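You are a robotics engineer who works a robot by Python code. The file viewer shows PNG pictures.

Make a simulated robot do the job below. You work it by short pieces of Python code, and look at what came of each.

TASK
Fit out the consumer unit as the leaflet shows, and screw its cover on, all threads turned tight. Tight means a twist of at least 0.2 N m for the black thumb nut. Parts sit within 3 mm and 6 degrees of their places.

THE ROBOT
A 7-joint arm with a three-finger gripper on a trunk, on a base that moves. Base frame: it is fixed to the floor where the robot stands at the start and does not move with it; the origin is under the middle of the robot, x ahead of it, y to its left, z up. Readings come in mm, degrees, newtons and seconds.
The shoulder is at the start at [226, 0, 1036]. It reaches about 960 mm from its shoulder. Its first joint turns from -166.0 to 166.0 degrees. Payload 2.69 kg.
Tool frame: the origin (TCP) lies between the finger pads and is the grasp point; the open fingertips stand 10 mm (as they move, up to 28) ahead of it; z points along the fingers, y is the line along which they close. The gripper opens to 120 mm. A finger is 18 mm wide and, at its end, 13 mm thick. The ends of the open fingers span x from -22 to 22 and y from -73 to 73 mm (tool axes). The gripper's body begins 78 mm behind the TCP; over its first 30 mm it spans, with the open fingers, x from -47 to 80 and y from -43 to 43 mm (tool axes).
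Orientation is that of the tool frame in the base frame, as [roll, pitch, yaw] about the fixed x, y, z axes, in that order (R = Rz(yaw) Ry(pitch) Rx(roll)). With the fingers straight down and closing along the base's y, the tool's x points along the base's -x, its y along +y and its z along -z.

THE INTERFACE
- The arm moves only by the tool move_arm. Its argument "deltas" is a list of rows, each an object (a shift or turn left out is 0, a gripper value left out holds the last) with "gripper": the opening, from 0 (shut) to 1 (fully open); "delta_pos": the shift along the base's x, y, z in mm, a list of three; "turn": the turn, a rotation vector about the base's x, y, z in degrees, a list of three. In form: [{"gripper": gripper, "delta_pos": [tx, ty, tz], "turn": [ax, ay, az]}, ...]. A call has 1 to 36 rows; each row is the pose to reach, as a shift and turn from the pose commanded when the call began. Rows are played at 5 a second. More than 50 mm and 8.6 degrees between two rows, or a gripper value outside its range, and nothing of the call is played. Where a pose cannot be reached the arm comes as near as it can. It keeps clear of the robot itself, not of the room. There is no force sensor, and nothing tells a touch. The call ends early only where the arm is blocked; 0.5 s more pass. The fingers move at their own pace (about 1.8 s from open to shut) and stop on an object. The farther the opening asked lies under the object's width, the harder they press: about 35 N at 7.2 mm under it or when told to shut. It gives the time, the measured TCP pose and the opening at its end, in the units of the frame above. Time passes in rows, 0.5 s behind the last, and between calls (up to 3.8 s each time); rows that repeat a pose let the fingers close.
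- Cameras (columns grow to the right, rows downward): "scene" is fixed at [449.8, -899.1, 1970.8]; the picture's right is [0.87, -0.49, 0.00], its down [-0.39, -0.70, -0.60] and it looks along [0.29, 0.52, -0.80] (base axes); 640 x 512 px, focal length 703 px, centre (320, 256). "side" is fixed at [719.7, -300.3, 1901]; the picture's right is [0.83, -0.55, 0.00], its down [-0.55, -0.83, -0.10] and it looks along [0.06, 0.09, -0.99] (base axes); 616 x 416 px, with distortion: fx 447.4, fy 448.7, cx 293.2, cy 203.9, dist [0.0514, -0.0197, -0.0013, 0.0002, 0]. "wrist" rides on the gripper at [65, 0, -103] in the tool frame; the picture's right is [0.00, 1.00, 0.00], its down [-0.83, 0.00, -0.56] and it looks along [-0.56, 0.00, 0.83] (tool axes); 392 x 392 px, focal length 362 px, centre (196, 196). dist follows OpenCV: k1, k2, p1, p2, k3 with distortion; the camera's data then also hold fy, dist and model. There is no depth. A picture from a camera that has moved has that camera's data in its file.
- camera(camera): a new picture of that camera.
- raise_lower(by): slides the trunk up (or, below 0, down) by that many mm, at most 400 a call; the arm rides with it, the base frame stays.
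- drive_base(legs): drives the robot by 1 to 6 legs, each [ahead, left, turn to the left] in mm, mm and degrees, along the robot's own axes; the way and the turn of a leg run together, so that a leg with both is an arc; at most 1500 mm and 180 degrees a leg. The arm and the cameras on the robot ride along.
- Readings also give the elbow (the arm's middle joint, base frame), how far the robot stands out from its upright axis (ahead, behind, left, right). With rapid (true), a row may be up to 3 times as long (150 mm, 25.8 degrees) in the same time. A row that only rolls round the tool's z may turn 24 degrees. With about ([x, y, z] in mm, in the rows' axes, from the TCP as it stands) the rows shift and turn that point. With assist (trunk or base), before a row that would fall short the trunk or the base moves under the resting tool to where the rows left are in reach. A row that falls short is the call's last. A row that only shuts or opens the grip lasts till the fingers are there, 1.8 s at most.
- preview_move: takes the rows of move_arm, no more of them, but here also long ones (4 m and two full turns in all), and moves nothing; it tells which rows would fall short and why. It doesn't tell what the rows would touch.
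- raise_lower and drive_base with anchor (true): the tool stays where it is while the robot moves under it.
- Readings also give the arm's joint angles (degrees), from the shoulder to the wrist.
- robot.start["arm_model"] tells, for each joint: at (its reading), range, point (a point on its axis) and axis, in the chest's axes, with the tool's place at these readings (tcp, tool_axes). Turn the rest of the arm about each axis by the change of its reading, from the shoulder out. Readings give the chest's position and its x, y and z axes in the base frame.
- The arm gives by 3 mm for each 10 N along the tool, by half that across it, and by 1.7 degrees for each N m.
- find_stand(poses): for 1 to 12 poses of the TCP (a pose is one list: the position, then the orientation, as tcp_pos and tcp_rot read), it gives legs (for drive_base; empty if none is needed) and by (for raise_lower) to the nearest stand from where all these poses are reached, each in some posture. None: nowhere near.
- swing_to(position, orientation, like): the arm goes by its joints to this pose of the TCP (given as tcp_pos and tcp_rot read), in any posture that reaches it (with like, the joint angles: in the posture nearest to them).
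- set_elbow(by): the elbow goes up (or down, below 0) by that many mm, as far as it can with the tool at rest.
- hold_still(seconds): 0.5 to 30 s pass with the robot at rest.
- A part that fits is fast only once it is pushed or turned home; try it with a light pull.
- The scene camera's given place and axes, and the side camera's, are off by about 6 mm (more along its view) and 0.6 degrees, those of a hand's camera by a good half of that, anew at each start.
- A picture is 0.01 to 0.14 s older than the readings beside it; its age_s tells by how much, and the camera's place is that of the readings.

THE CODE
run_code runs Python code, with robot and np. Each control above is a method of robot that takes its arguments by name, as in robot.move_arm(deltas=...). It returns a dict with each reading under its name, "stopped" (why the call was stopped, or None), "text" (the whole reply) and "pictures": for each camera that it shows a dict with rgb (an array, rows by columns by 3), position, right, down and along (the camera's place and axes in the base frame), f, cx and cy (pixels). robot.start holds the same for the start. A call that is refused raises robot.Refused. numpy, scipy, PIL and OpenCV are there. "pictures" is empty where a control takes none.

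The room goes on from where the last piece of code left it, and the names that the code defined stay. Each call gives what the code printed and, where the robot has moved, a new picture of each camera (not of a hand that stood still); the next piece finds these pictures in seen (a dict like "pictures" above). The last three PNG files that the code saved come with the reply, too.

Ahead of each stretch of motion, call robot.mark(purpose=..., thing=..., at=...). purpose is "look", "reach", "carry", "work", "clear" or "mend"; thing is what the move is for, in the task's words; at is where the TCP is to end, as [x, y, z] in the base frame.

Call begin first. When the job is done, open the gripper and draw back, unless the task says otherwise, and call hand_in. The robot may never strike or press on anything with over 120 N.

Request:
begin()

```text
The code runs in /workdir/runs/start0.
time: 0.0
tcp_pos: [509.0, 140.4, 1048.6]
tcp_rot: [180.0, 0.1, 180.0]
opening: 120.1
joint angles: [-91.6, 103.9, 54.1, 123.9, 56.7, 109.8, 137.2]
elbow: [244.3, 346.2, 1144.0]
trunk travel left (down, up): [-613.0, 0.0]
robot x, y, heading: [0.7, 0.1, 0.0]
stands out: [560.0, 306.0, 419.0, 306.0]
chest position: [126.3, 0.3, 1035.8]
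chest axes: [[1.0, 0.0, 0.0], [0.0, 1.0, 0.0], [0.0, 0.0, 1.0]]
at 0 s; pictures: scene, wrist, side
```

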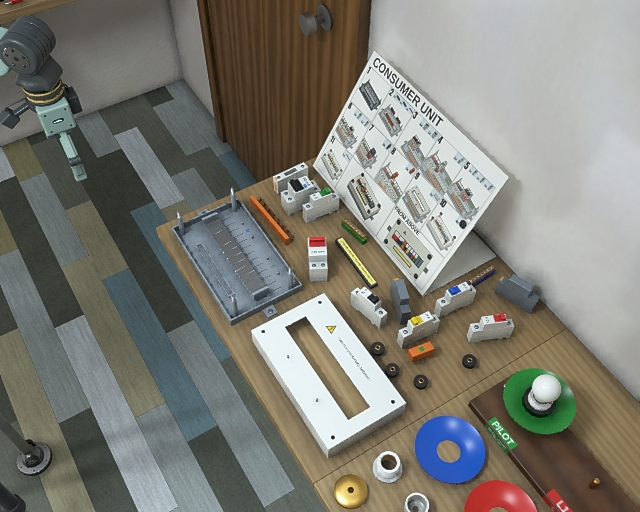

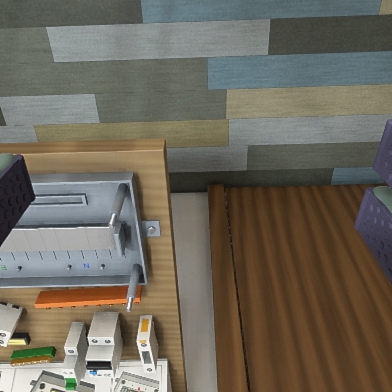

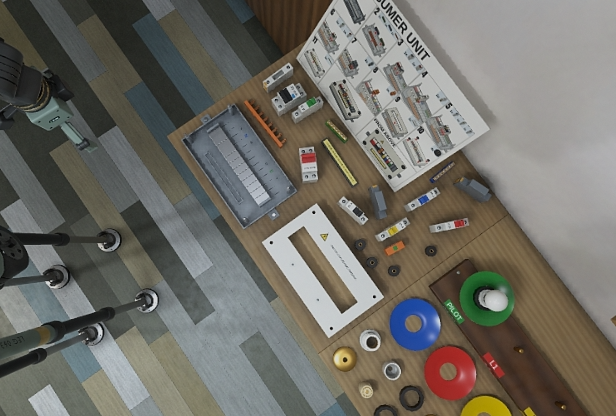

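```python
import numpy as np, cv2
from PIL import Image
print(robot.start.keys())
for k,v in robot.start['pictures'].items():
    print(k, {kk:(vv if kk!='rgb' else vv.shape) for kk,vv in v.items()})
print(robot.start['text'])
print(robot.start['arm_model'])
def crop(pic, box, s, name):
    im = Image.fromarray(pic['rgb'] if isinstance(pic,dict) else pic).crop(box)
    im = im.resize((int(im.width*s), int(im.height*s)), Image.LANCZOS)
    im.save(name)
P=robot.start['pictures']
crop(P['scene'],(300,40,520,300),5,'a.png')
crop(P['side'],(280,0,500,200),5,'b.png')
crop(P['scene'],(150,140,560,470),3,'c.png')
```

```text
dict_keys(['stopped', 'text', 'time', 'tcp_pos', 'tcp_rot', 'opening', 'joint angles', 'elbow', 'trunk travel left (down, up)', 'robot x, y, heading', 'stands out', 'chest position', 'chest axes', 'pictures', 'arm_model'])
scene {'position': array([ 449.8, -899.1, 1970.8]), 'right': array([ 0.8725, -0.4887,  0.    ]), 'down': array([-0.3904, -0.697 , -0.6015]), 'along': array([ 0.2939,  0.5248, -0.7989]), 'f': 703.4, 'cx': 320.0, 'cy': 256.0, 'age_s': 0.094, 'rgb': (512, 640, 3)}
wrist {'position': array([ 443.3,  140.8, 1149.6]), 'right': array([-4.e-03,  1.e+00, -2.e-04]), 'down': array([0.8312, 0.0034, 0.556 ]), 'along': array([ 0.556 ,  0.002 , -0.8312]), 'f': 362.2, 'cx': 196.0, 'cy': 196.0, 'age_s': 0.044, 'rgb': (392, 392, 3)}
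side {'position': array([ 719.7, -300.3, 1901. ]), 'right': array([ 0.8322, -0.5545,  0.    ]), 'down': array([-0.5516, -0.8277, -0.1033]), 'along': array([ 0.0573,  0.086 , -0.9946]), 'f': 447.4, 'cx': 293.2, 'cy': 203.9, 'fy': 448.7, 'dist': array([ 0.0514, -0.0197, -0.0013,  0.0002,  0.    ]), 'model': 'radial', 'age_s': 0.054, 'rgb': (416, 616, 3)}
time: 0.0
tcp_pos: [509.0, 140.4, 1048.6]
tcp_rot: [180.0, 0.1, 180.0]
opening: 120.1
joint angles: [-91.6, 103.9, 54.1, 123.9, 56.7, 109.8, 137.2]
elbow: [244.3, 346.2, 1144.0]
trunk travel left (down, up): [-613.0, 0.0]
robot x, y, heading: [0.7, 0.1, 0.0]
stands out: [560.0, 306.0, 419.0, 306.0]
chest position: [126.3, 0.3, 1035.8]
chest axes: [[1.0, 0.0, 0.0], [0.0, 1.0, 0.0], [0.0, 0.0, 1.0]]
{'at': [-91.59, 103.88, 54.05, 123.91, 56.67, 109.82, 137.17], 'range': [[-164.0, 164.0], [-66.0, 124.0], [-147.0, 147.0], [2.0, 147.0], [-164.0, 164.0], [-115.0, 115.0], [-172.0, 172.0]], 'point': [[100.0, 0.0, 100.0], [100.0, 0.0, 0.0], [97.1, 104.8, 25.9], [119.0, 345.2, 106.4], [213.7, 297.6, 163.7], [382.6, 141.0, 246.8], [382.6, 141.0, 176.8]], 'axis': [[0.0, 0.0, -1.0], [0.9996, 0.0277, 0.0], [-0.0269, 0.9704, 0.2398], [0.5814, 0.2103, -0.786], [0.6899, -0.6396, 0.3392], [0.6798, 0.7334, 0.0], [0.0001, 0.0, -1.0]], 'slides': [False, False, False, False, False, False, False], 'tcp': [382.6, 141.0, 11.4], 'tool_axes': [[-1.0, 0.0, -0.0001], [0.0, 1.0, 0.0], [0.0001, 0.0, -1.0]]}
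at 0 s; pictures: a.png, b.png, c.png
```

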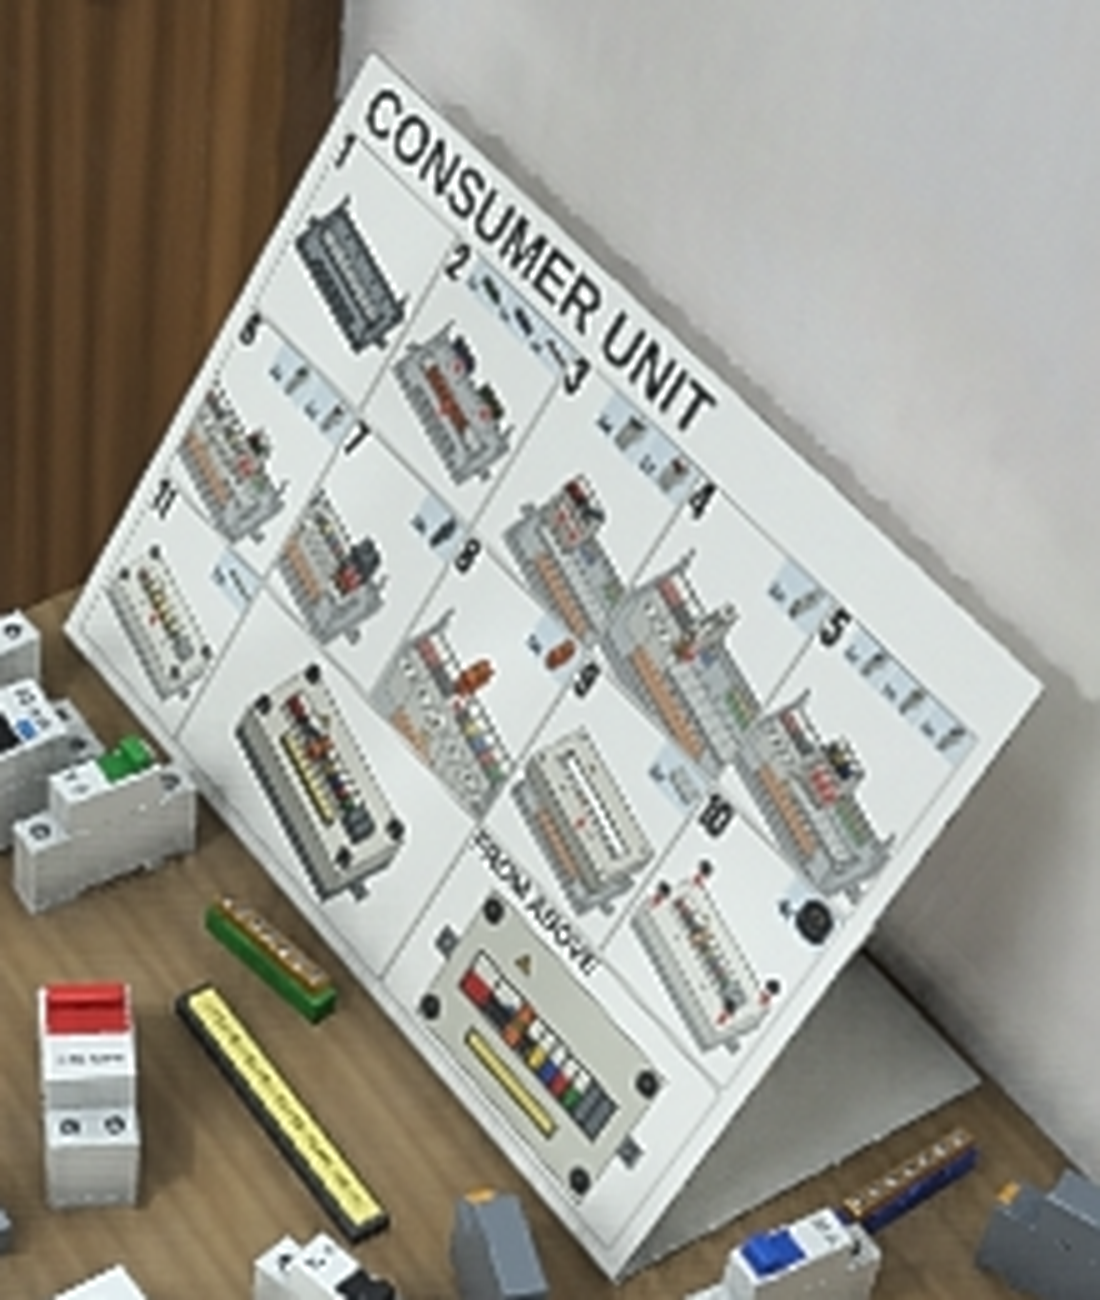

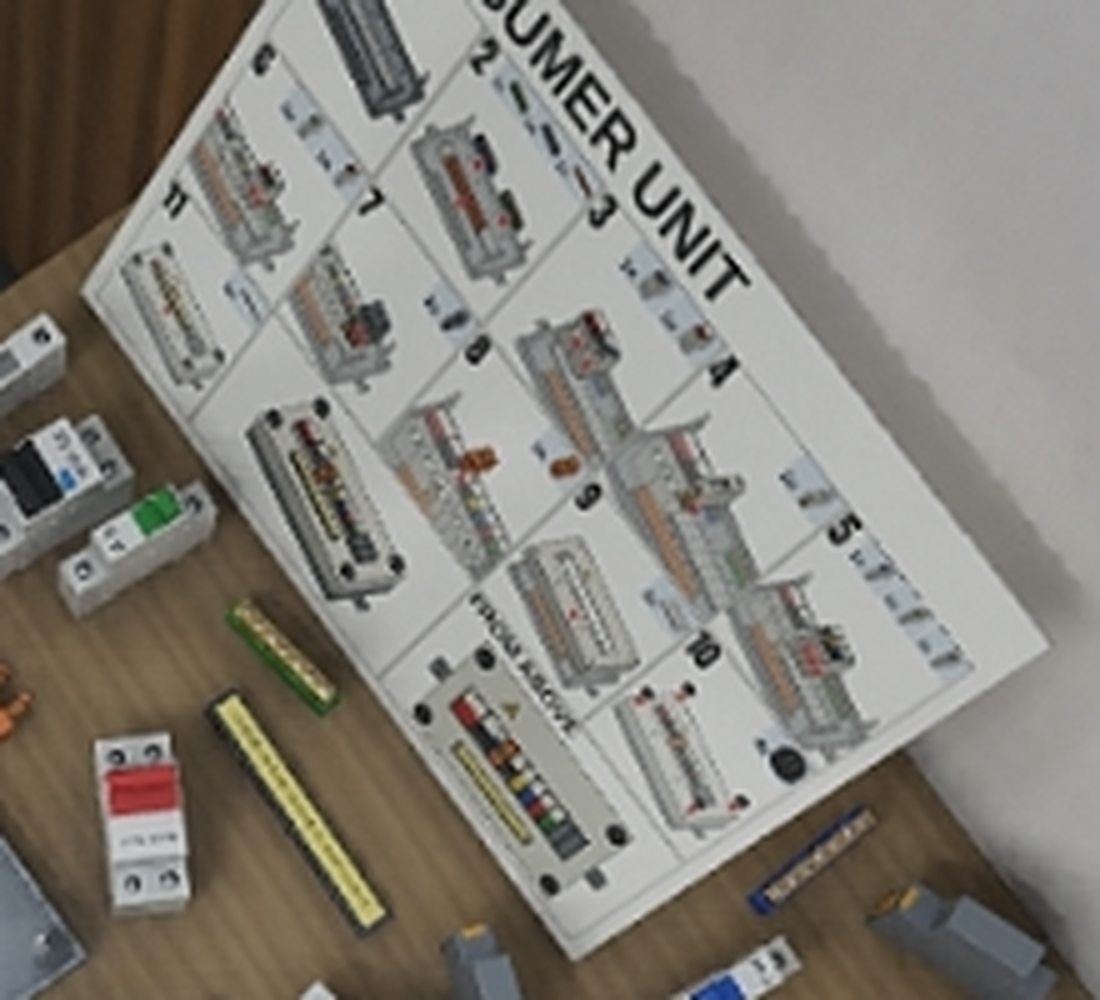

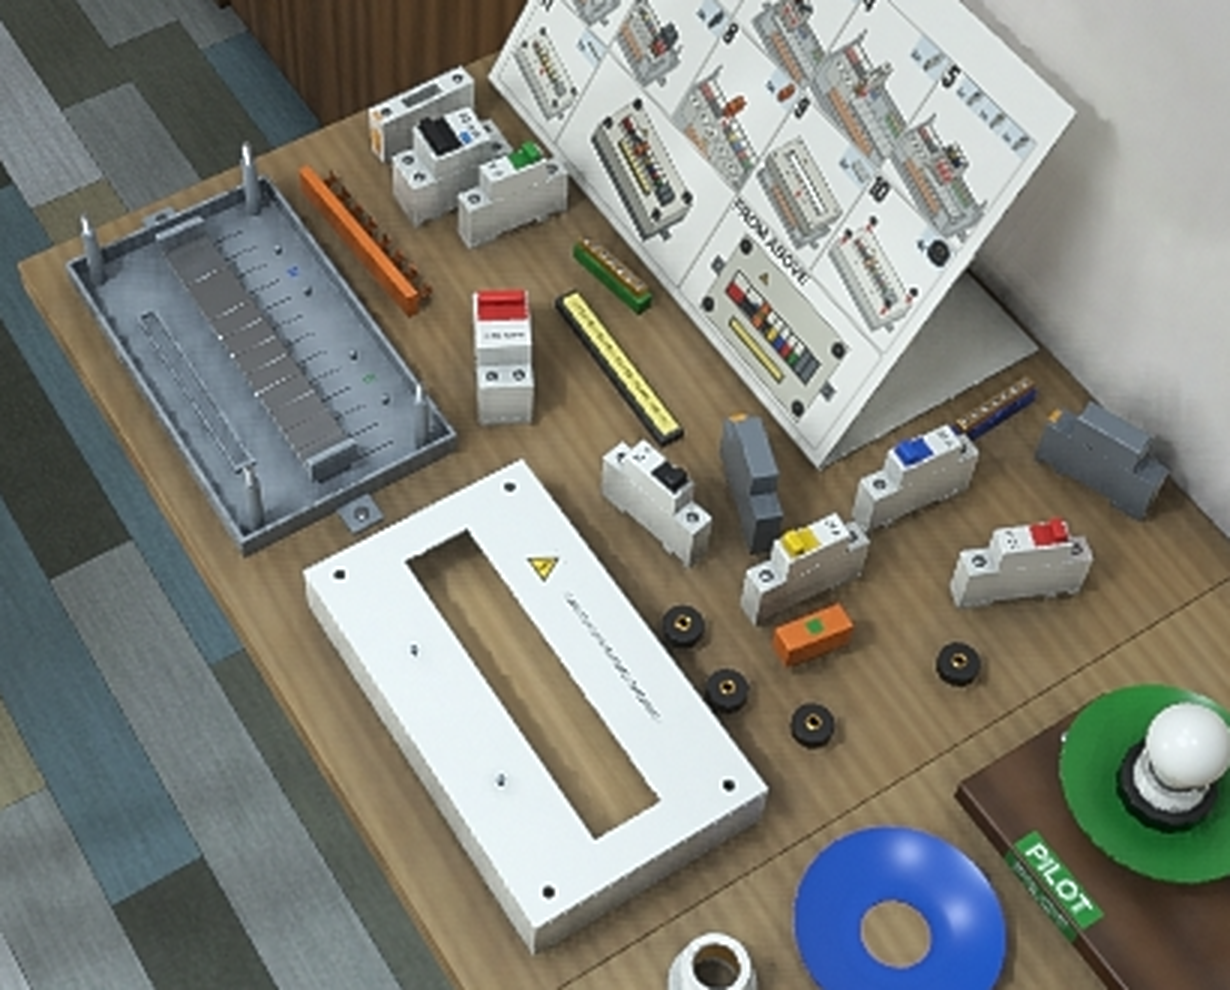

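```python
from scipy.spatial.transform import Rotation as Rot
def ray(pic,u,v):
    f=pic['f']; fy=pic.get('fy',f)
    if 'dist' in pic and pic['dist'] is not None:
        K=np.array([[f,0,pic['cx']],[0,fy,pic['cy']],[0,0,1.]])
        x,y=cv2.undistortPoints(np.array([[[u,v]]],float),K,np.array(pic['dist'],float))[0,0]
    else:
        x=(u-pic['cx'])/f; y=(v-pic['cy'])/fy
    d=x*np.array(pic['right'])+y*np.array(pic['down'])+np.array(pic['along'])
    return np.array(pic['position'],float), d/np.linalg.norm(d)
def proj(pic,p):
    p=np.atleast_2d(np.array(p,float))-pic['position']
    c=np.stack([p@pic['right'],p@pic['down'],p@pic['along']],1)
    f=pic['f']; fy=pic.get('fy',f)
    x=c[:,0]/c[:,2]; y=c[:,1]/c[:,2]
    if 'dist' in pic and pic['dist'] is not None:
        k1,k2,p1,p2,k3=pic['dist']; r2=x*x+y*y
        rad=1+k1*r2+k2*r2**2+k3*r2**3
        x,y=x*rad+2*p1*x*y+p2*(r2+2*x*x), y*rad+p1*(r2+2*y*y)+2*p2*x*y
    return np.stack([f*x+pic['cx'],fy*y+pic['cy']],1)
def onz(pic,u,v,z):
    o,d=ray(pic,u,v); return o+d*(z-o[2])/d[2]
def tri(*obs):
    A=np.zeros((3,3));b=np.zeros(3); rs=[]
    for pic,u,v in obs:
        o,d=ray(pic,u,v); M=np.eye(3)-np.outer(d,d); A+=M; b+=M@o; rs.append((o,M))
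    p=np.linalg.solve(A,b)
    return p.round(1),[round(float(np.linalg.norm(M@(p-o))),1) for o,M in rs]
np.set_printoptions(suppress=True,precision=2,linewidth=160)
from PIL import ImageDraw
def zoom(pic, box, s, name, pts=None, grid=10, gamma=1.0):
    a=pic['rgb'] if isinstance(pic,dict) else pic
    if gamma!=1: a=(255*(a/255.)**gamma).astype(np.uint8)
    im = Image.fromarray(a).crop(box)
    im = im.resize((int(im.width*s), int(im.height*s)), Image.BICUBIC)
    d=ImageDraw.Draw(im)
    if grid:
        for x in range((box[0]+grid-1)//grid*grid,box[2],grid):
            X=(x-box[0])*s; d.line([(X,0),(X,8)],fill=(255,0,255)); d.text((X+2,8),str(x),fill=(255,0,255))
        for y in range((box[1]+grid-1)//grid*grid,box[3],grid):
            Y=(y-box[1])*s; d.line([(0,Y),(8,Y)],fill=(255,0,255)); d.text((10,Y-4),str(y),fill=(255,0,255))
    if pts is not None:
        for u,v in pts:
            X=(u-box[0])*s;Y=(v-box[1])*s
            d.line([(X-5,Y),(X+5,Y)],fill=(255,0,0)); d.line([(X,Y-5),(X,Y+5)],fill=(255,0,0))
    im.save(name)
S0=P['scene'];D0=P['side'];W0=P['wrist']
zoom(S0,(150,150,350,340),6,'a.png')
zoom(D0,(160,50,360,240),6,'b.png')
zoom(W0,(0,130,200,392),5,'c.png')
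```

```text
at 0 s; pictures: a.png, b.png, c.png
```

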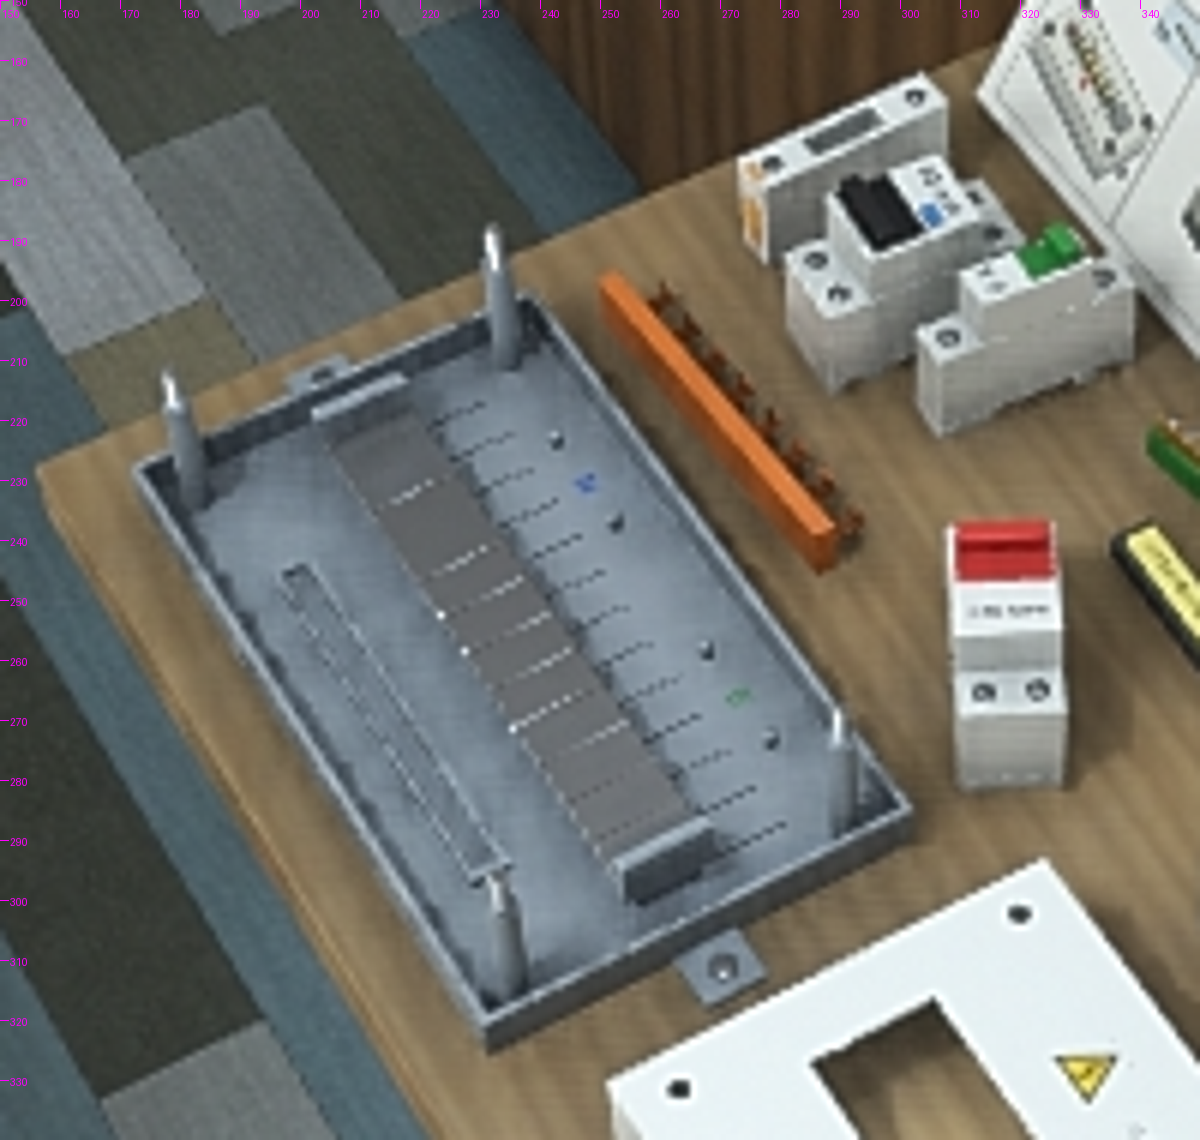

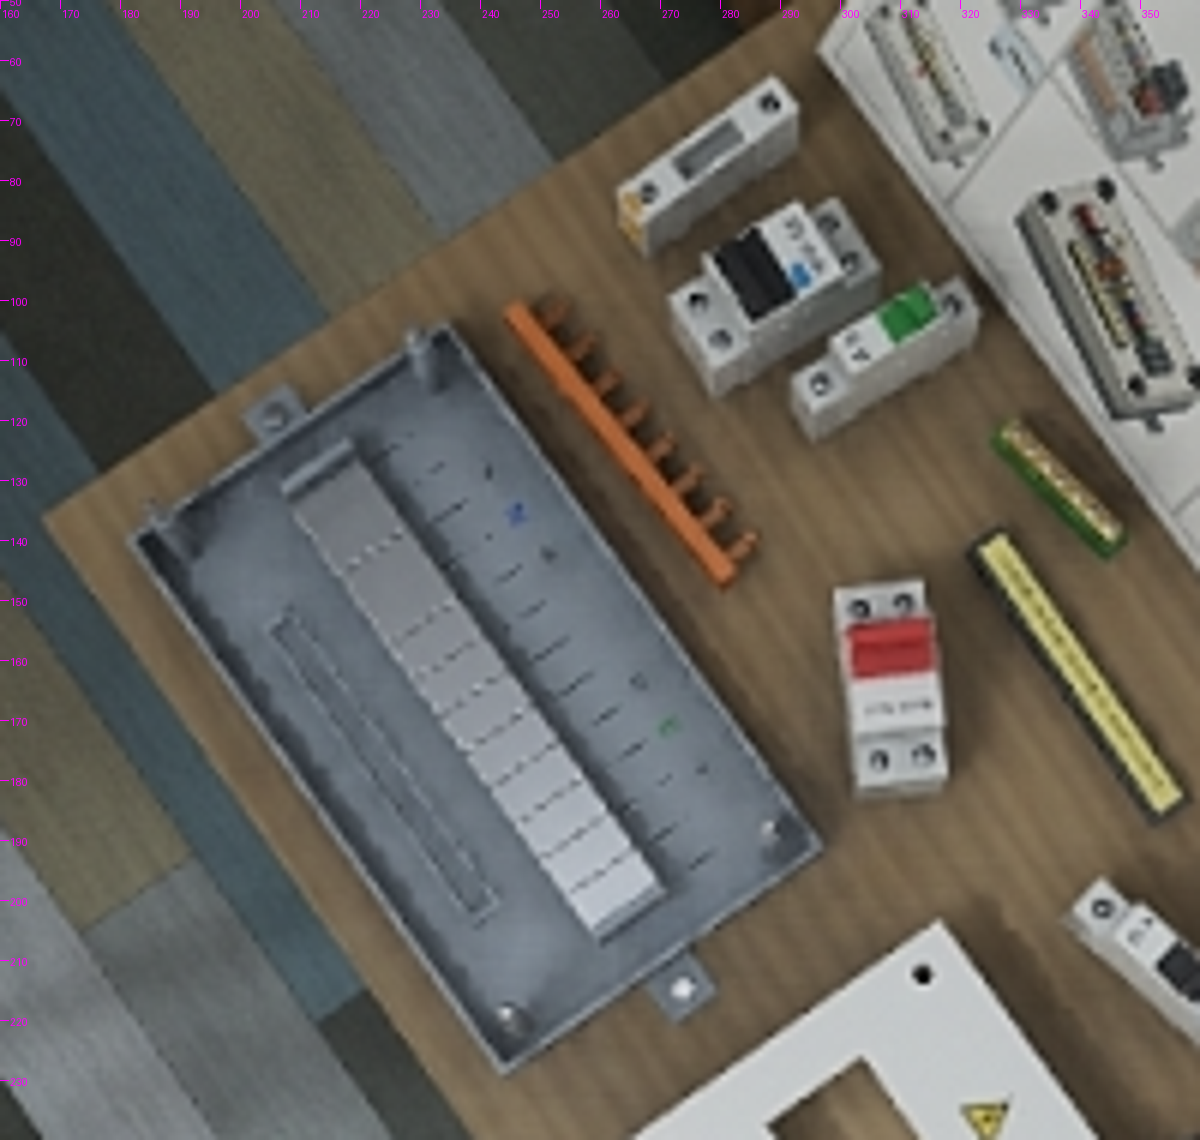

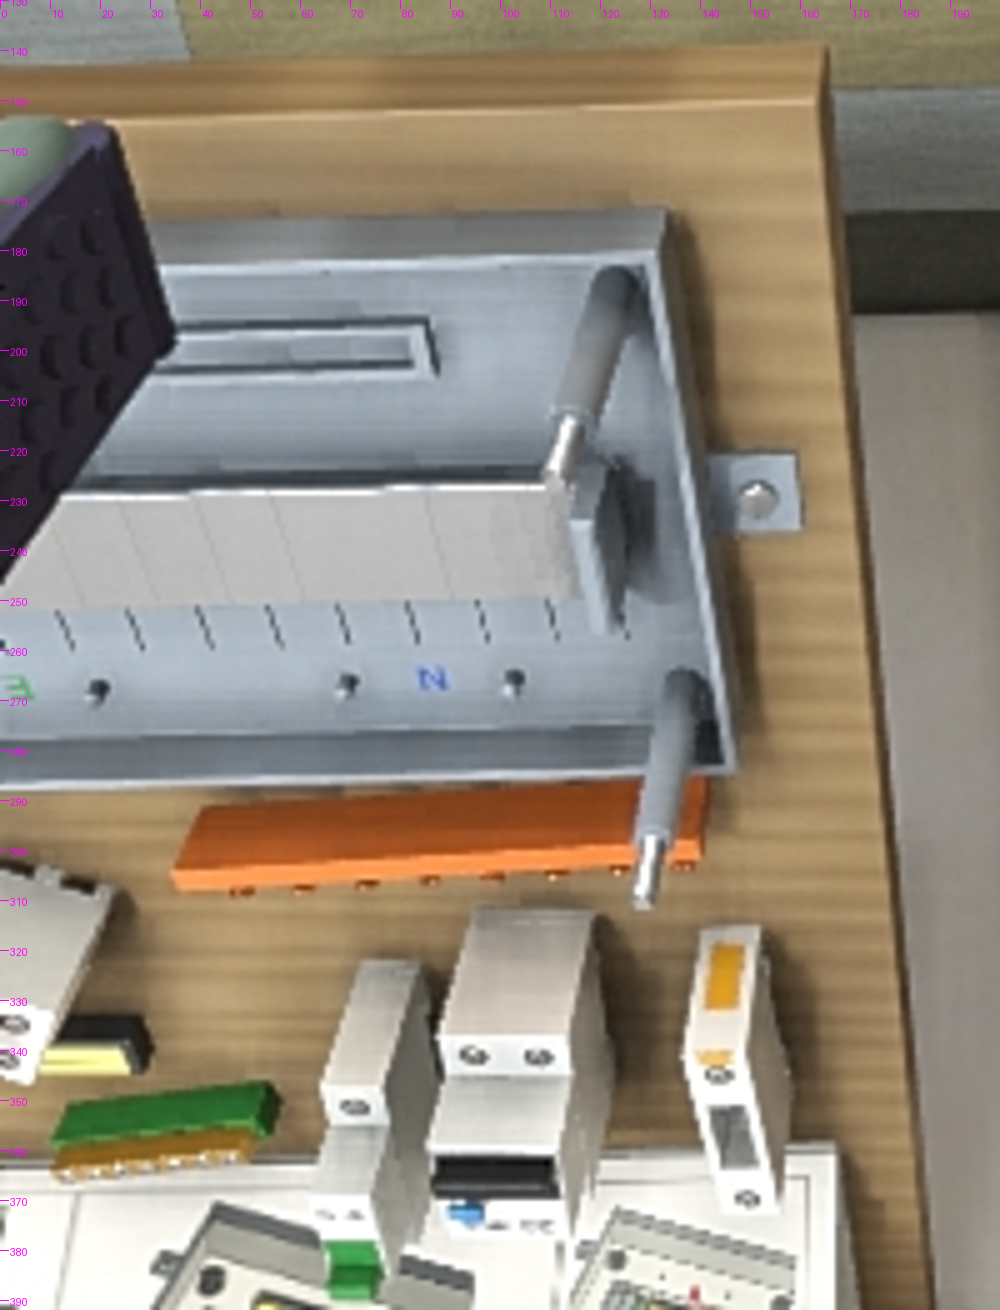

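```python
def s(x,y): return (S0,150+x/6,150+y/6)
def d(x,y): return (D0,160+x/6,50+y/6)
def w(x,y): return (W0,x/5,130+y/5)
pts={
'table corner':(s(35,470),d(43,518),w(822,100)),
'tab screw L':(s(322,373),d(273,416),w(757,497)),
'tab screw R':(s(722,967),d(682,989)),
'rim near L':(s(133,470),d(128,540),w(655,257)),
'rim far L':(s(530,292),d(448,322),w(735,770)),
'rim far R':(s(912,808),d(822,850)),
'rim near R':(s(487,1025),d(505,1073)),
'post nearL top':(s(168,372),d(150,505),w(555,478)),
'post farL top':(s(492,228),d(412,335),w(644,903)),
'post farR top':(s(838,712),d(770,828)),
'post nearR top':(s(497,875),d(507,1015)),
'pegN1':(s(556,439),d(488,470),w(514,684)),
'pegN2':(s(616,522),d(548,553),w(348,688)),
'pegE1':(s(706,650),d(639,682),w(99,692)),
'pegE2':(s(771,740),d(702,768)),
'leaflet BL':(s(977,92),d(817,48),w(835,1152)),
'cover c':(s(1045,858),d(939,920)),
'cover hole':(s(1019,914),d(922,974)),
'rcd screw1':(s(816,260),d(698,301),w(539,1056)),
'rcd screw2':(s(839,293),d(720,338),w(474,1055)),
'green screw':(s(947,337),d(820,384),w(355,1105)),
'spd screw':(s(771,163),d(649,192),w(718,1075)),
'spd screw2':(s(916,96),d(770,103),w(747,1197)),
}
for k,v in pts.items():
    print(k,tri(*v), tri(*v[:2])[0])
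print('leaflet BR',tri((S0,300+617/5,40+1282/5),(D0,280+575/5,960/5)))
print('leaflet TR',tri((S0,300+1045/5,40+686/5),(D0,280+1052/5,645/5)))
```

```text
table corner (array([613.5, 108. , 802.4]), [4.8, 2.1, 3.1]) [612.2 115.3 789.3]
tab screw L (array([716.4,  89.1, 812.4]), [1.9, 1.6, 0.7]) [716.7  92.4 806.8]
tab screw R (array([ 728.3, -201.1,  800.8]), [0.4, 0.4]) [ 728.3 -201.1  800.8]
rim near L (array([639.8,  73.2, 823.7]), [4.2, 1.9, 2.8]) [639.   79.8 811.4]
rim far L (array([796.7,  78.9, 823.5]), [3.4, 2.3, 1.3]) [797.5  83.2 815.6]
rim far R (array([ 806.8, -187.3,  819.4]), [0.6, 0.6]) [ 806.8 -187.3  819.4]
rim near R (array([ 649.8, -190.8,  812.4]), [0.3, 0.3]) [ 649.8 -190.8  812.4]
post nearL top (array([657.4,  61.2, 877.8]), [3.7, 2.6, 1.7]) [657.3  67.8 866.3]
post farL top (array([779.7,  64.5, 878.9]), [1.9, 1.4, 1.8]) [779.3  64.3 877.7]
post farR top (array([ 789.6, -173.6,  868.9]), [0.7, 0.7]) [ 789.6 -173.6  868.9]
post nearR top (array([ 666. , -178.3,  870.9]), [0.1, 0.1]) [ 666.  -178.3  870.9]
pegN1 (array([778. ,  21.7, 811.3]), [3.0, 1.6, 1.6]) [778.5  24.9 804.2]
pegN2 (array([780.1, -21.6, 810.5]), [3.0, 1.4, 1.8]) [780.7 -18.  802.1]
pegE1 (array([782.3, -87.1, 809.9]), [2.7, 0.9, 1.9]) [782.5 -84.7 803.1]
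pegE2 (array([ 784.7, -129.1,  802.4]), [0.7, 0.7]) [ 784.7 -129.1  802.4]
leaflet BL (array([990.9,  96.6, 810.6]), [2.0, 2.1, 0.8]) [991.4  97.5 809.8]
cover c (array([ 828.3, -238.5,  840.5]), [0.6, 0.6]) [ 828.3 -238.5  840.5]
cover hole (array([ 810.8, -252.5,  839.3]), [0.6, 0.6]) [ 810.8 -252.5  839.3]
rcd screw1 (array([884. ,  22. , 847.6]), [2.3, 1.8, 0.7]) [885.2  24.8 842.1]
rcd screw2 (array([883.5,   4.2, 847.7]), [2.0, 1.4, 0.8]) [884.6   7.  842.2]
green screw (array([906.8, -33. , 847.6]), [1.7, 1.0, 0.8]) [907.3 -31.8 844.5]
spd screw (array([891.6,  70.5, 848.5]), [2.6, 2.3, 0.5]) [892.6  73.1 844.1]
spd screw2 (array([953.2,  74.4, 847.8]), [1.9, 2.0, 0.4]) [954.   76.  845.6]
leaflet BR (array([1008.9, -320.5,  803.4]), [0.8, 0.8])
leaflet TR (array([1155.7, -316.9, 1067.6]), [0.3, 0.3])
at 0 s; pictures: none, as the robot has not moved
```

```python
def rectify(pic,o,ex,ey,W,H,res):
    xs=(np.arange(int(W/res))+.5)*res; ys=(np.arange(int(H/res))+.5)*res
    X,Y=np.meshgrid(xs,ys)
    p=np.array(o)+X[...,None]*np.array(ex)+Y[...,None]*np.array(ey)
    uv=proj(pic,p.reshape(-1,3)).reshape(X.shape+(2,)).astype(np.float32)-.5
    return cv2.remap(pic['rgb'],uv[...,0],uv[...,1],cv2.INTER_CUBIC)
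src=np.float32([[300+375/5,40+52/5],[300+1045/5,40+686/5],[300+617/5,40+1282/5],[300+64/5,40+628/5]])-.5
Hm=cv2.getPerspectiveTransform(src,np.float32([[0,0],[1470,0],[1470,1040],[0,1040]]))
Image.fromarray(cv2.warpPerspective(S0['rgb'],Hm,(1470,1040),flags=cv2.INTER_CUBIC)).save('a.png')
def top(pic,x0,x1,y0,y1,z,res,name=None,grid=50,pts=None):
    # picture: up=+x, left=+y
    a=rectify(pic,[x1,y1,z],[0,-1,0],[-1,0,0],y1-y0,x1-x0,res)
    im=Image.fromarray(a); dr=ImageDraw.Draw(im)
    if grid:
        for x in np.arange(np.ceil(x0/grid)*grid,x1,grid):
            Y=(x1-x)/res; dr.line([(0,Y),(10,Y)],fill=(255,0,255)); dr.text((12,Y-5),'%d'%x,fill=(255,0,255))
        for y in np.arange(np.ceil(y0/grid)*grid,y1,grid):
            X=(y1-y)/res; dr.line([(X,0),(X,10)],fill=(255,0,255)); dr.text((X+2,10),'%d'%y,fill=(255,0,255))
    if pts is not None:
        for p in pts:
            X=(y1-p[1])/res;Y=(x1-p[0])/res
            dr.line([(X-6,Y),(X+6,Y)],fill=(255,0,0)); dr.line([(X,Y-6),(X,Y+6)],fill=(255,0,0))
    if name: im.save(name)
    return im
top(D0,580,1250,-650,150,803,0.6,'b.png')
top(D0,-100,700,-650,450,0,1.2,'c.png',grid=100)
```

```text
at 0 s; pictures: a.png, b.png, c.png
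```

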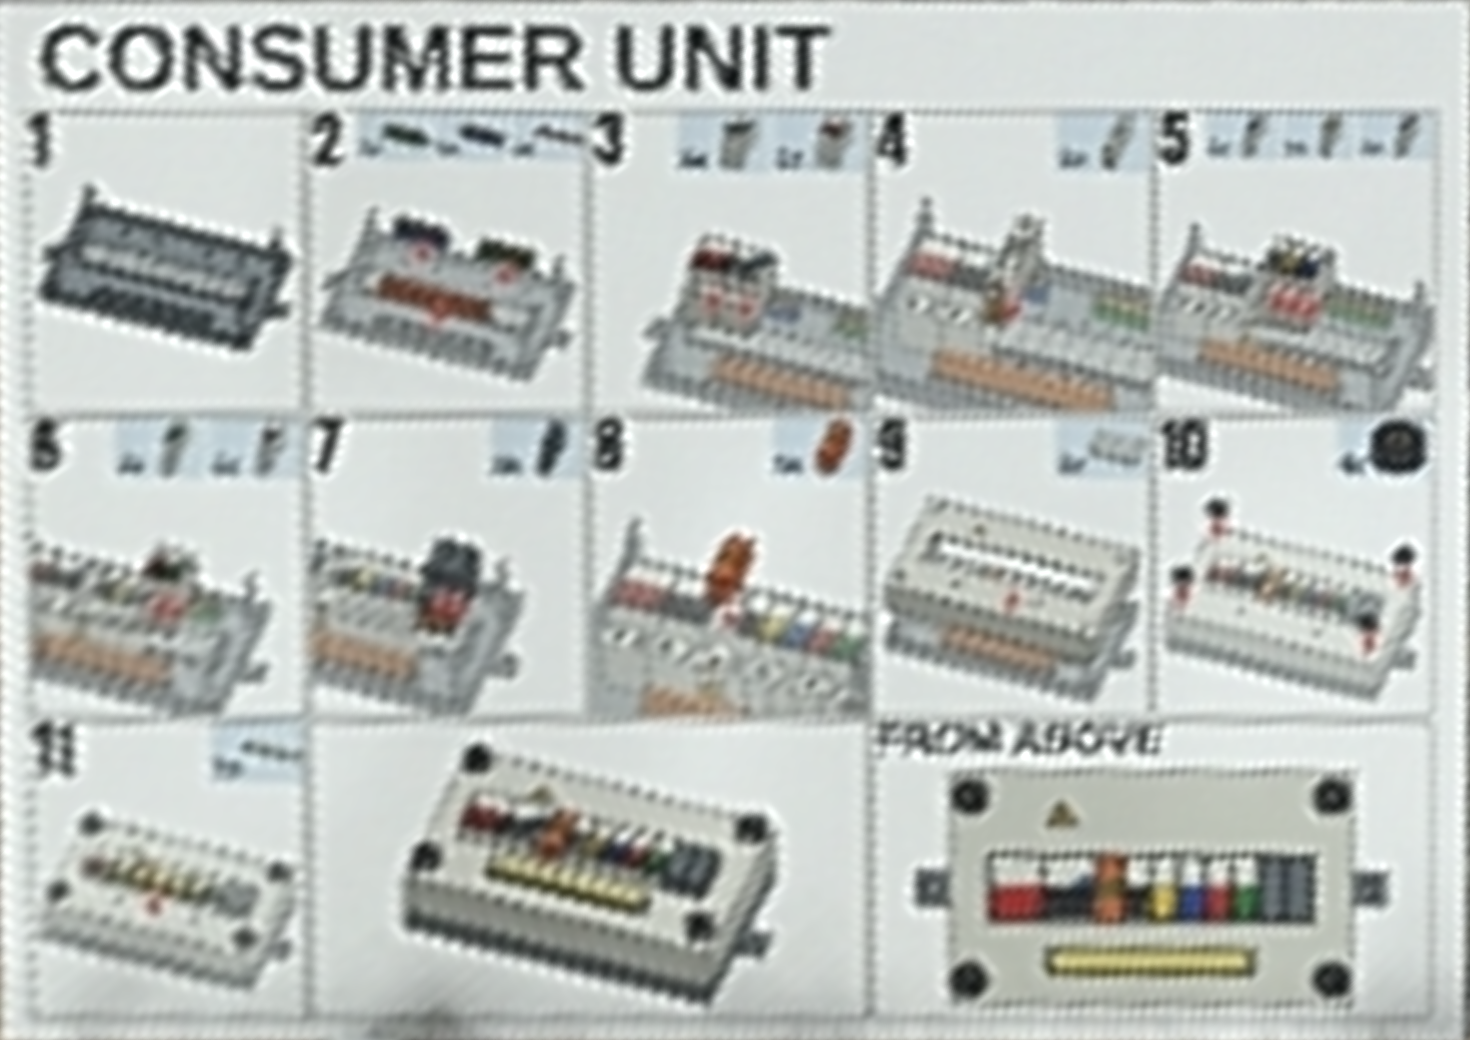

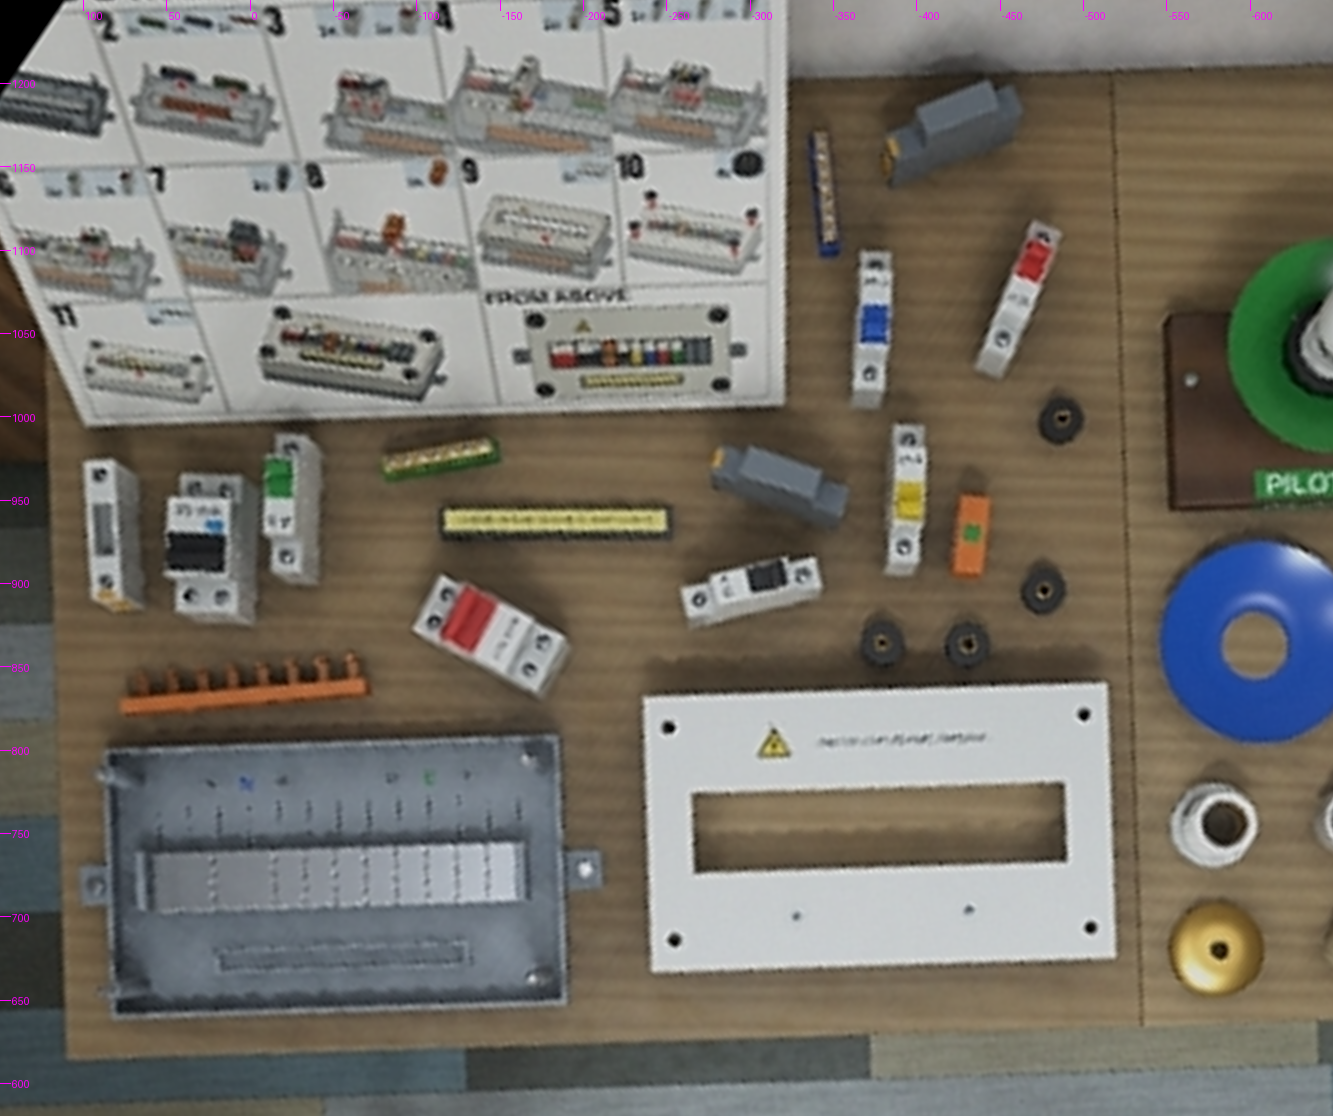

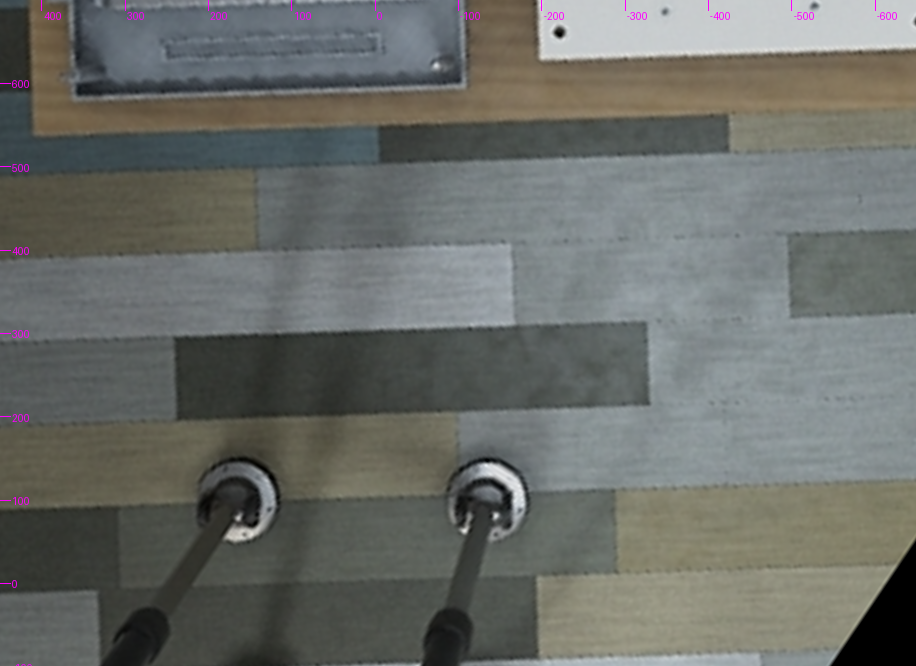

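```python
zoom(W0,(0,0,392,392),3,'a.png',grid=20,gamma=0.6)
zoom(S0,(0,0,130,200),6,'b.png')
zoom(D0,(0,30,130,180),7,'c.png')
```

```text
at 0 s; pictures: a.png, b.png, c.png
```

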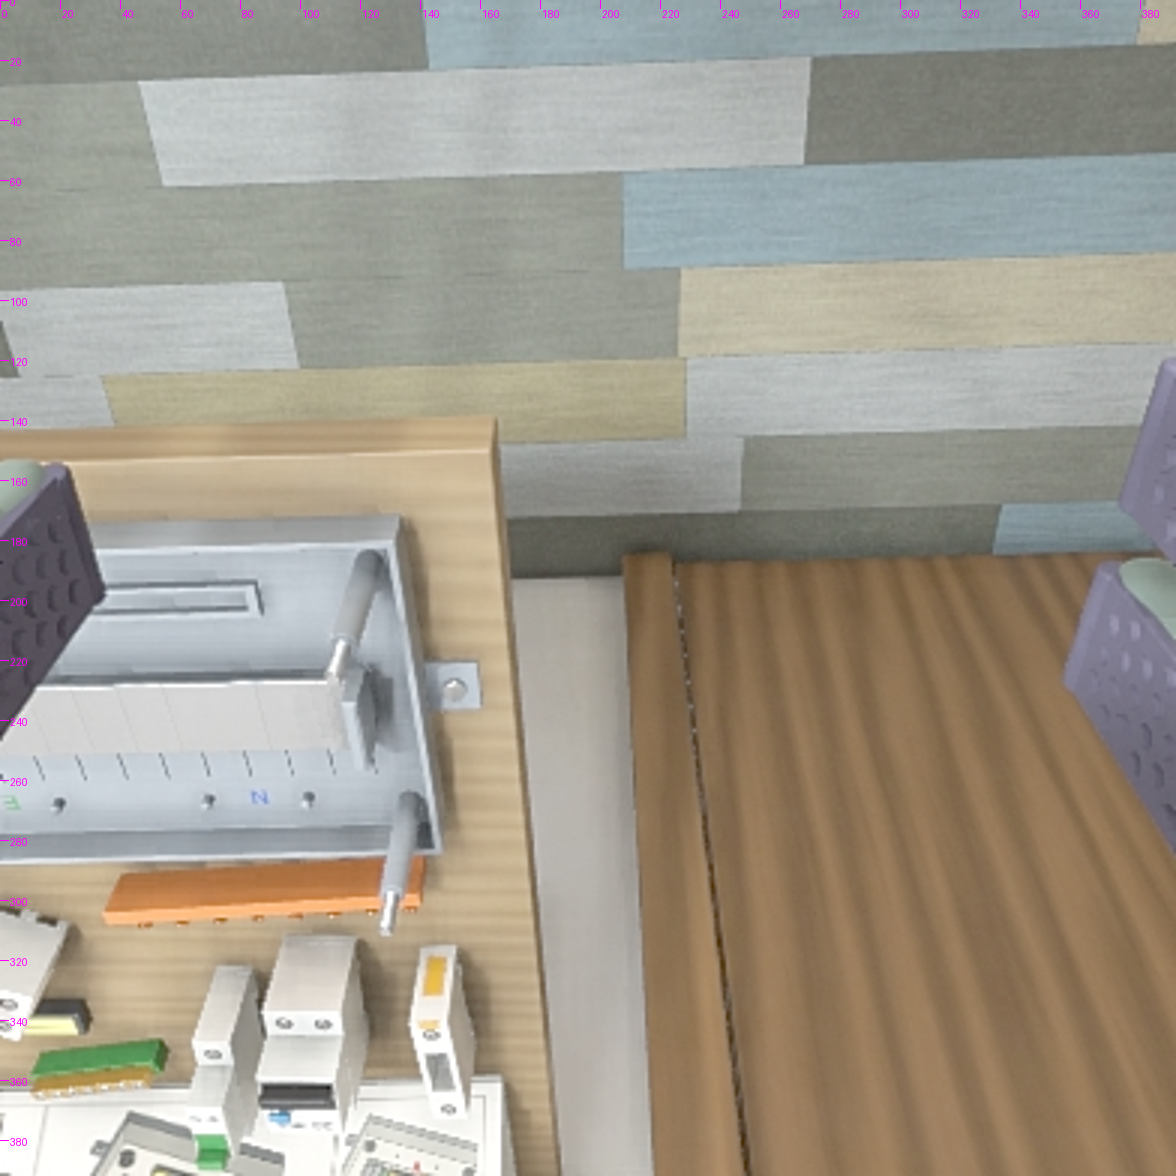

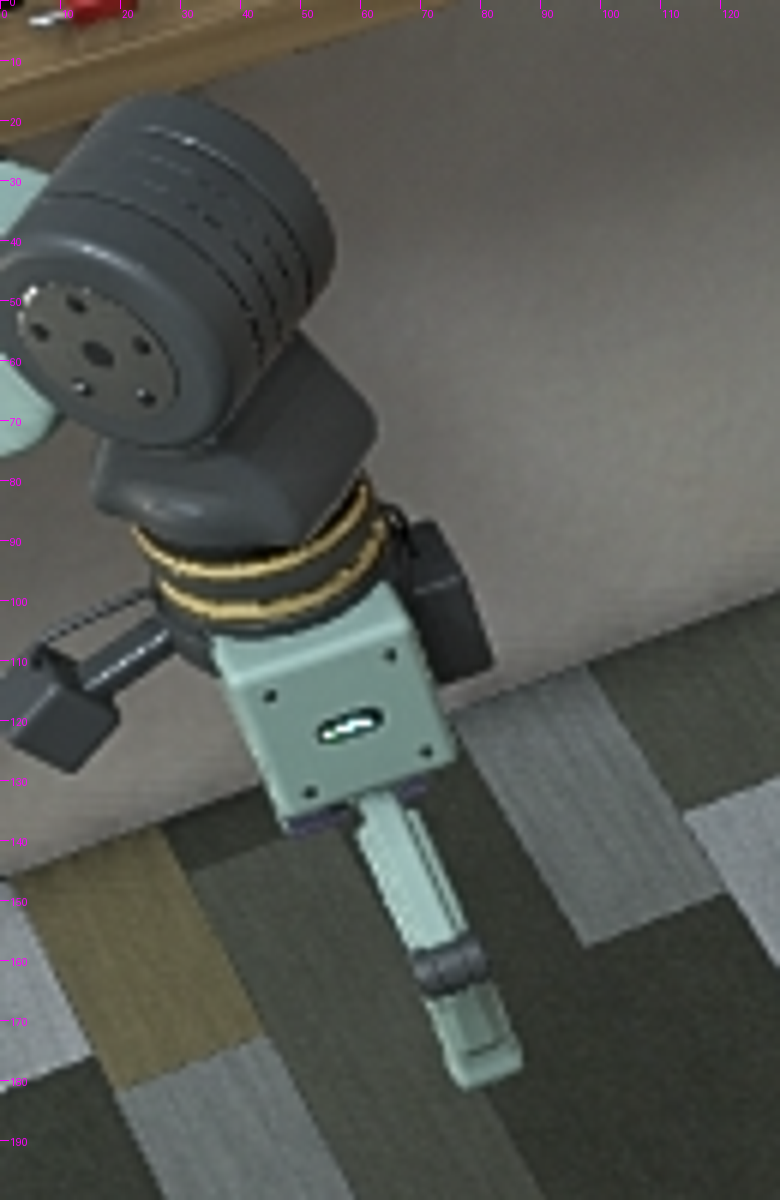

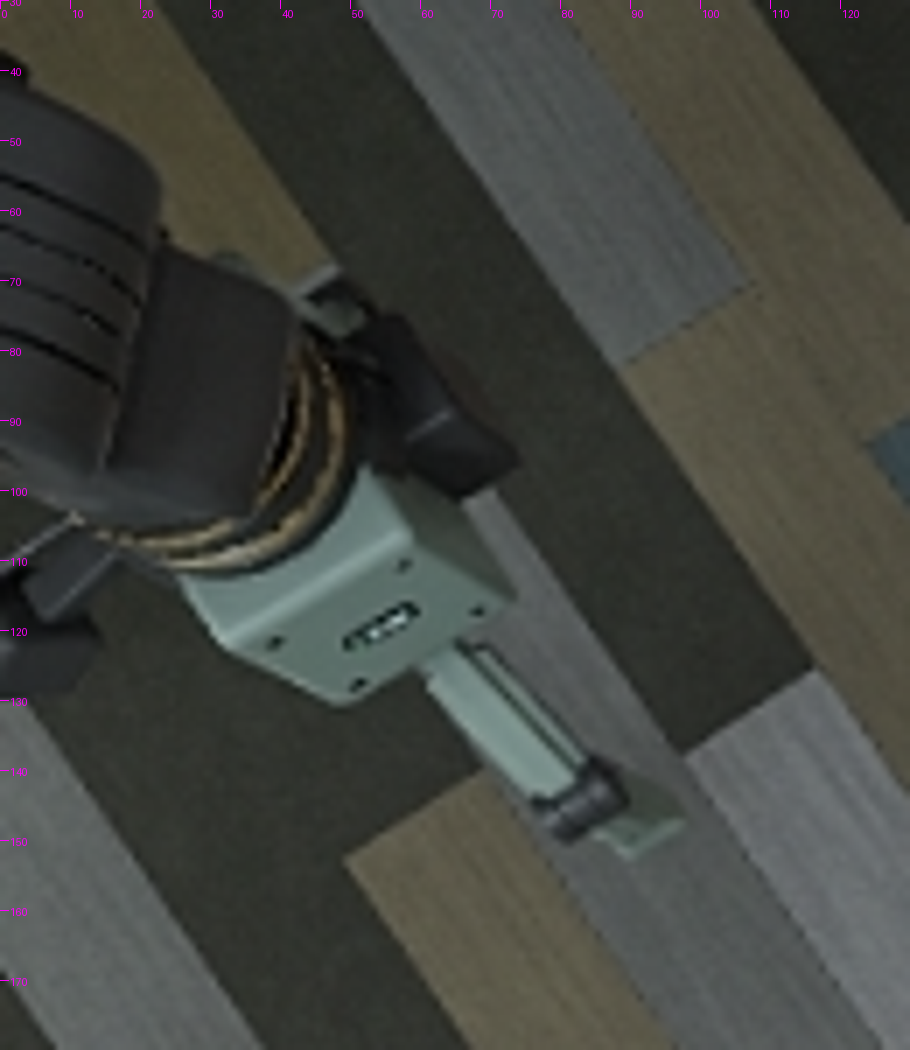

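```python
R0=np.diag([-1.,1,-1])
def Rz(a): return Rot.from_euler('z',a,degrees=True).as_matrix()
def Ry(a): return Rot.from_euler('y',a,degrees=True).as_matrix()
def Rx(a): return Rot.from_euler('x',a,degrees=True).as_matrix()
def RT(psi): return Rz(psi)@R0
def rpy(R): return Rot.from_matrix(R).as_euler('xyz',degrees=True)
def Rof(r): return Rot.from_euler('xyz',r,degrees=True).as_matrix()
def pose(p,R): return [float(x) for x in list(p)+list(rpy(R))]
keys=[((720,35,860),RT(90)),((728,-150,860),RT(90)),((657,62,900),RT(90)),((666,-178,900),RT(0)),
((1130,-345,830),Rx(20)@RT(0)),((1160,-420,860),RT(20)),((1160,-420,950),RT(20)),((920,70,850),RT(90)),((1070,-460,860),RT(-110)),((750,-370,850),RT(0))]
print(robot.find_stand(poses=[pose(*k) for k in keys]))
# pad corners in tool frame
camT={'position':np.array([65,0,-103.]),'right':np.array([0,1.,0]),'down':np.array([-0.829,0,-0.559]),'along':np.array([-0.559,0,0.829]),'f':362.2,'cx':196,'cy':196}
for (u,v,y) in [(21,155,-60),(35,198,-60),(388,120,60),(373,168,60),(366,188,60),(355,228,60)]:
    o,dd=ray(camT,u,v); print((o+dd*(y-o[1])/dd[1]))
Rt=Rof(robot.start['tcp_rot']); pt=np.array(robot.start['tcp_pos'])
print(Rt.T@(W0['position']-pt), Rt.T@W0['right'],Rt.T@W0['down'],Rt.T@W0['along'])
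print(onz(S0,496,256,803), onz(S0,300+617/5,40+1282/5,803))
zoom(S0,(420,220,560,350),9,'a.png')
zoom(D0,(390,130,510,250),9,'b.png')
```

```text
{'stopped': None, 'text': 'legs: [[375.0, -300.0, 0.0]]\nby: -200.0', 'legs': [[375.0, -300.0, 0.0]], 'by': -200.0, 'pictures': {}}
[  7.24 -60.     7.81]
[-11.07 -60.     8.48]
[21.42 60.    4.11]
[ 4.23 60.    4.09]
[-4.12 60.    4.55]
[-21.41  60.     3.56]
[  65.52    0.4  -101.11] [0. 1. 0.] [-0.83  0.   -0.55] [-0.55  0.    0.83]
[1198.53 -310.71  803.  ] [1009.9  -320.52  803.  ]
at 0 s; pictures: scene, wrist, side, a.png, b.png
```

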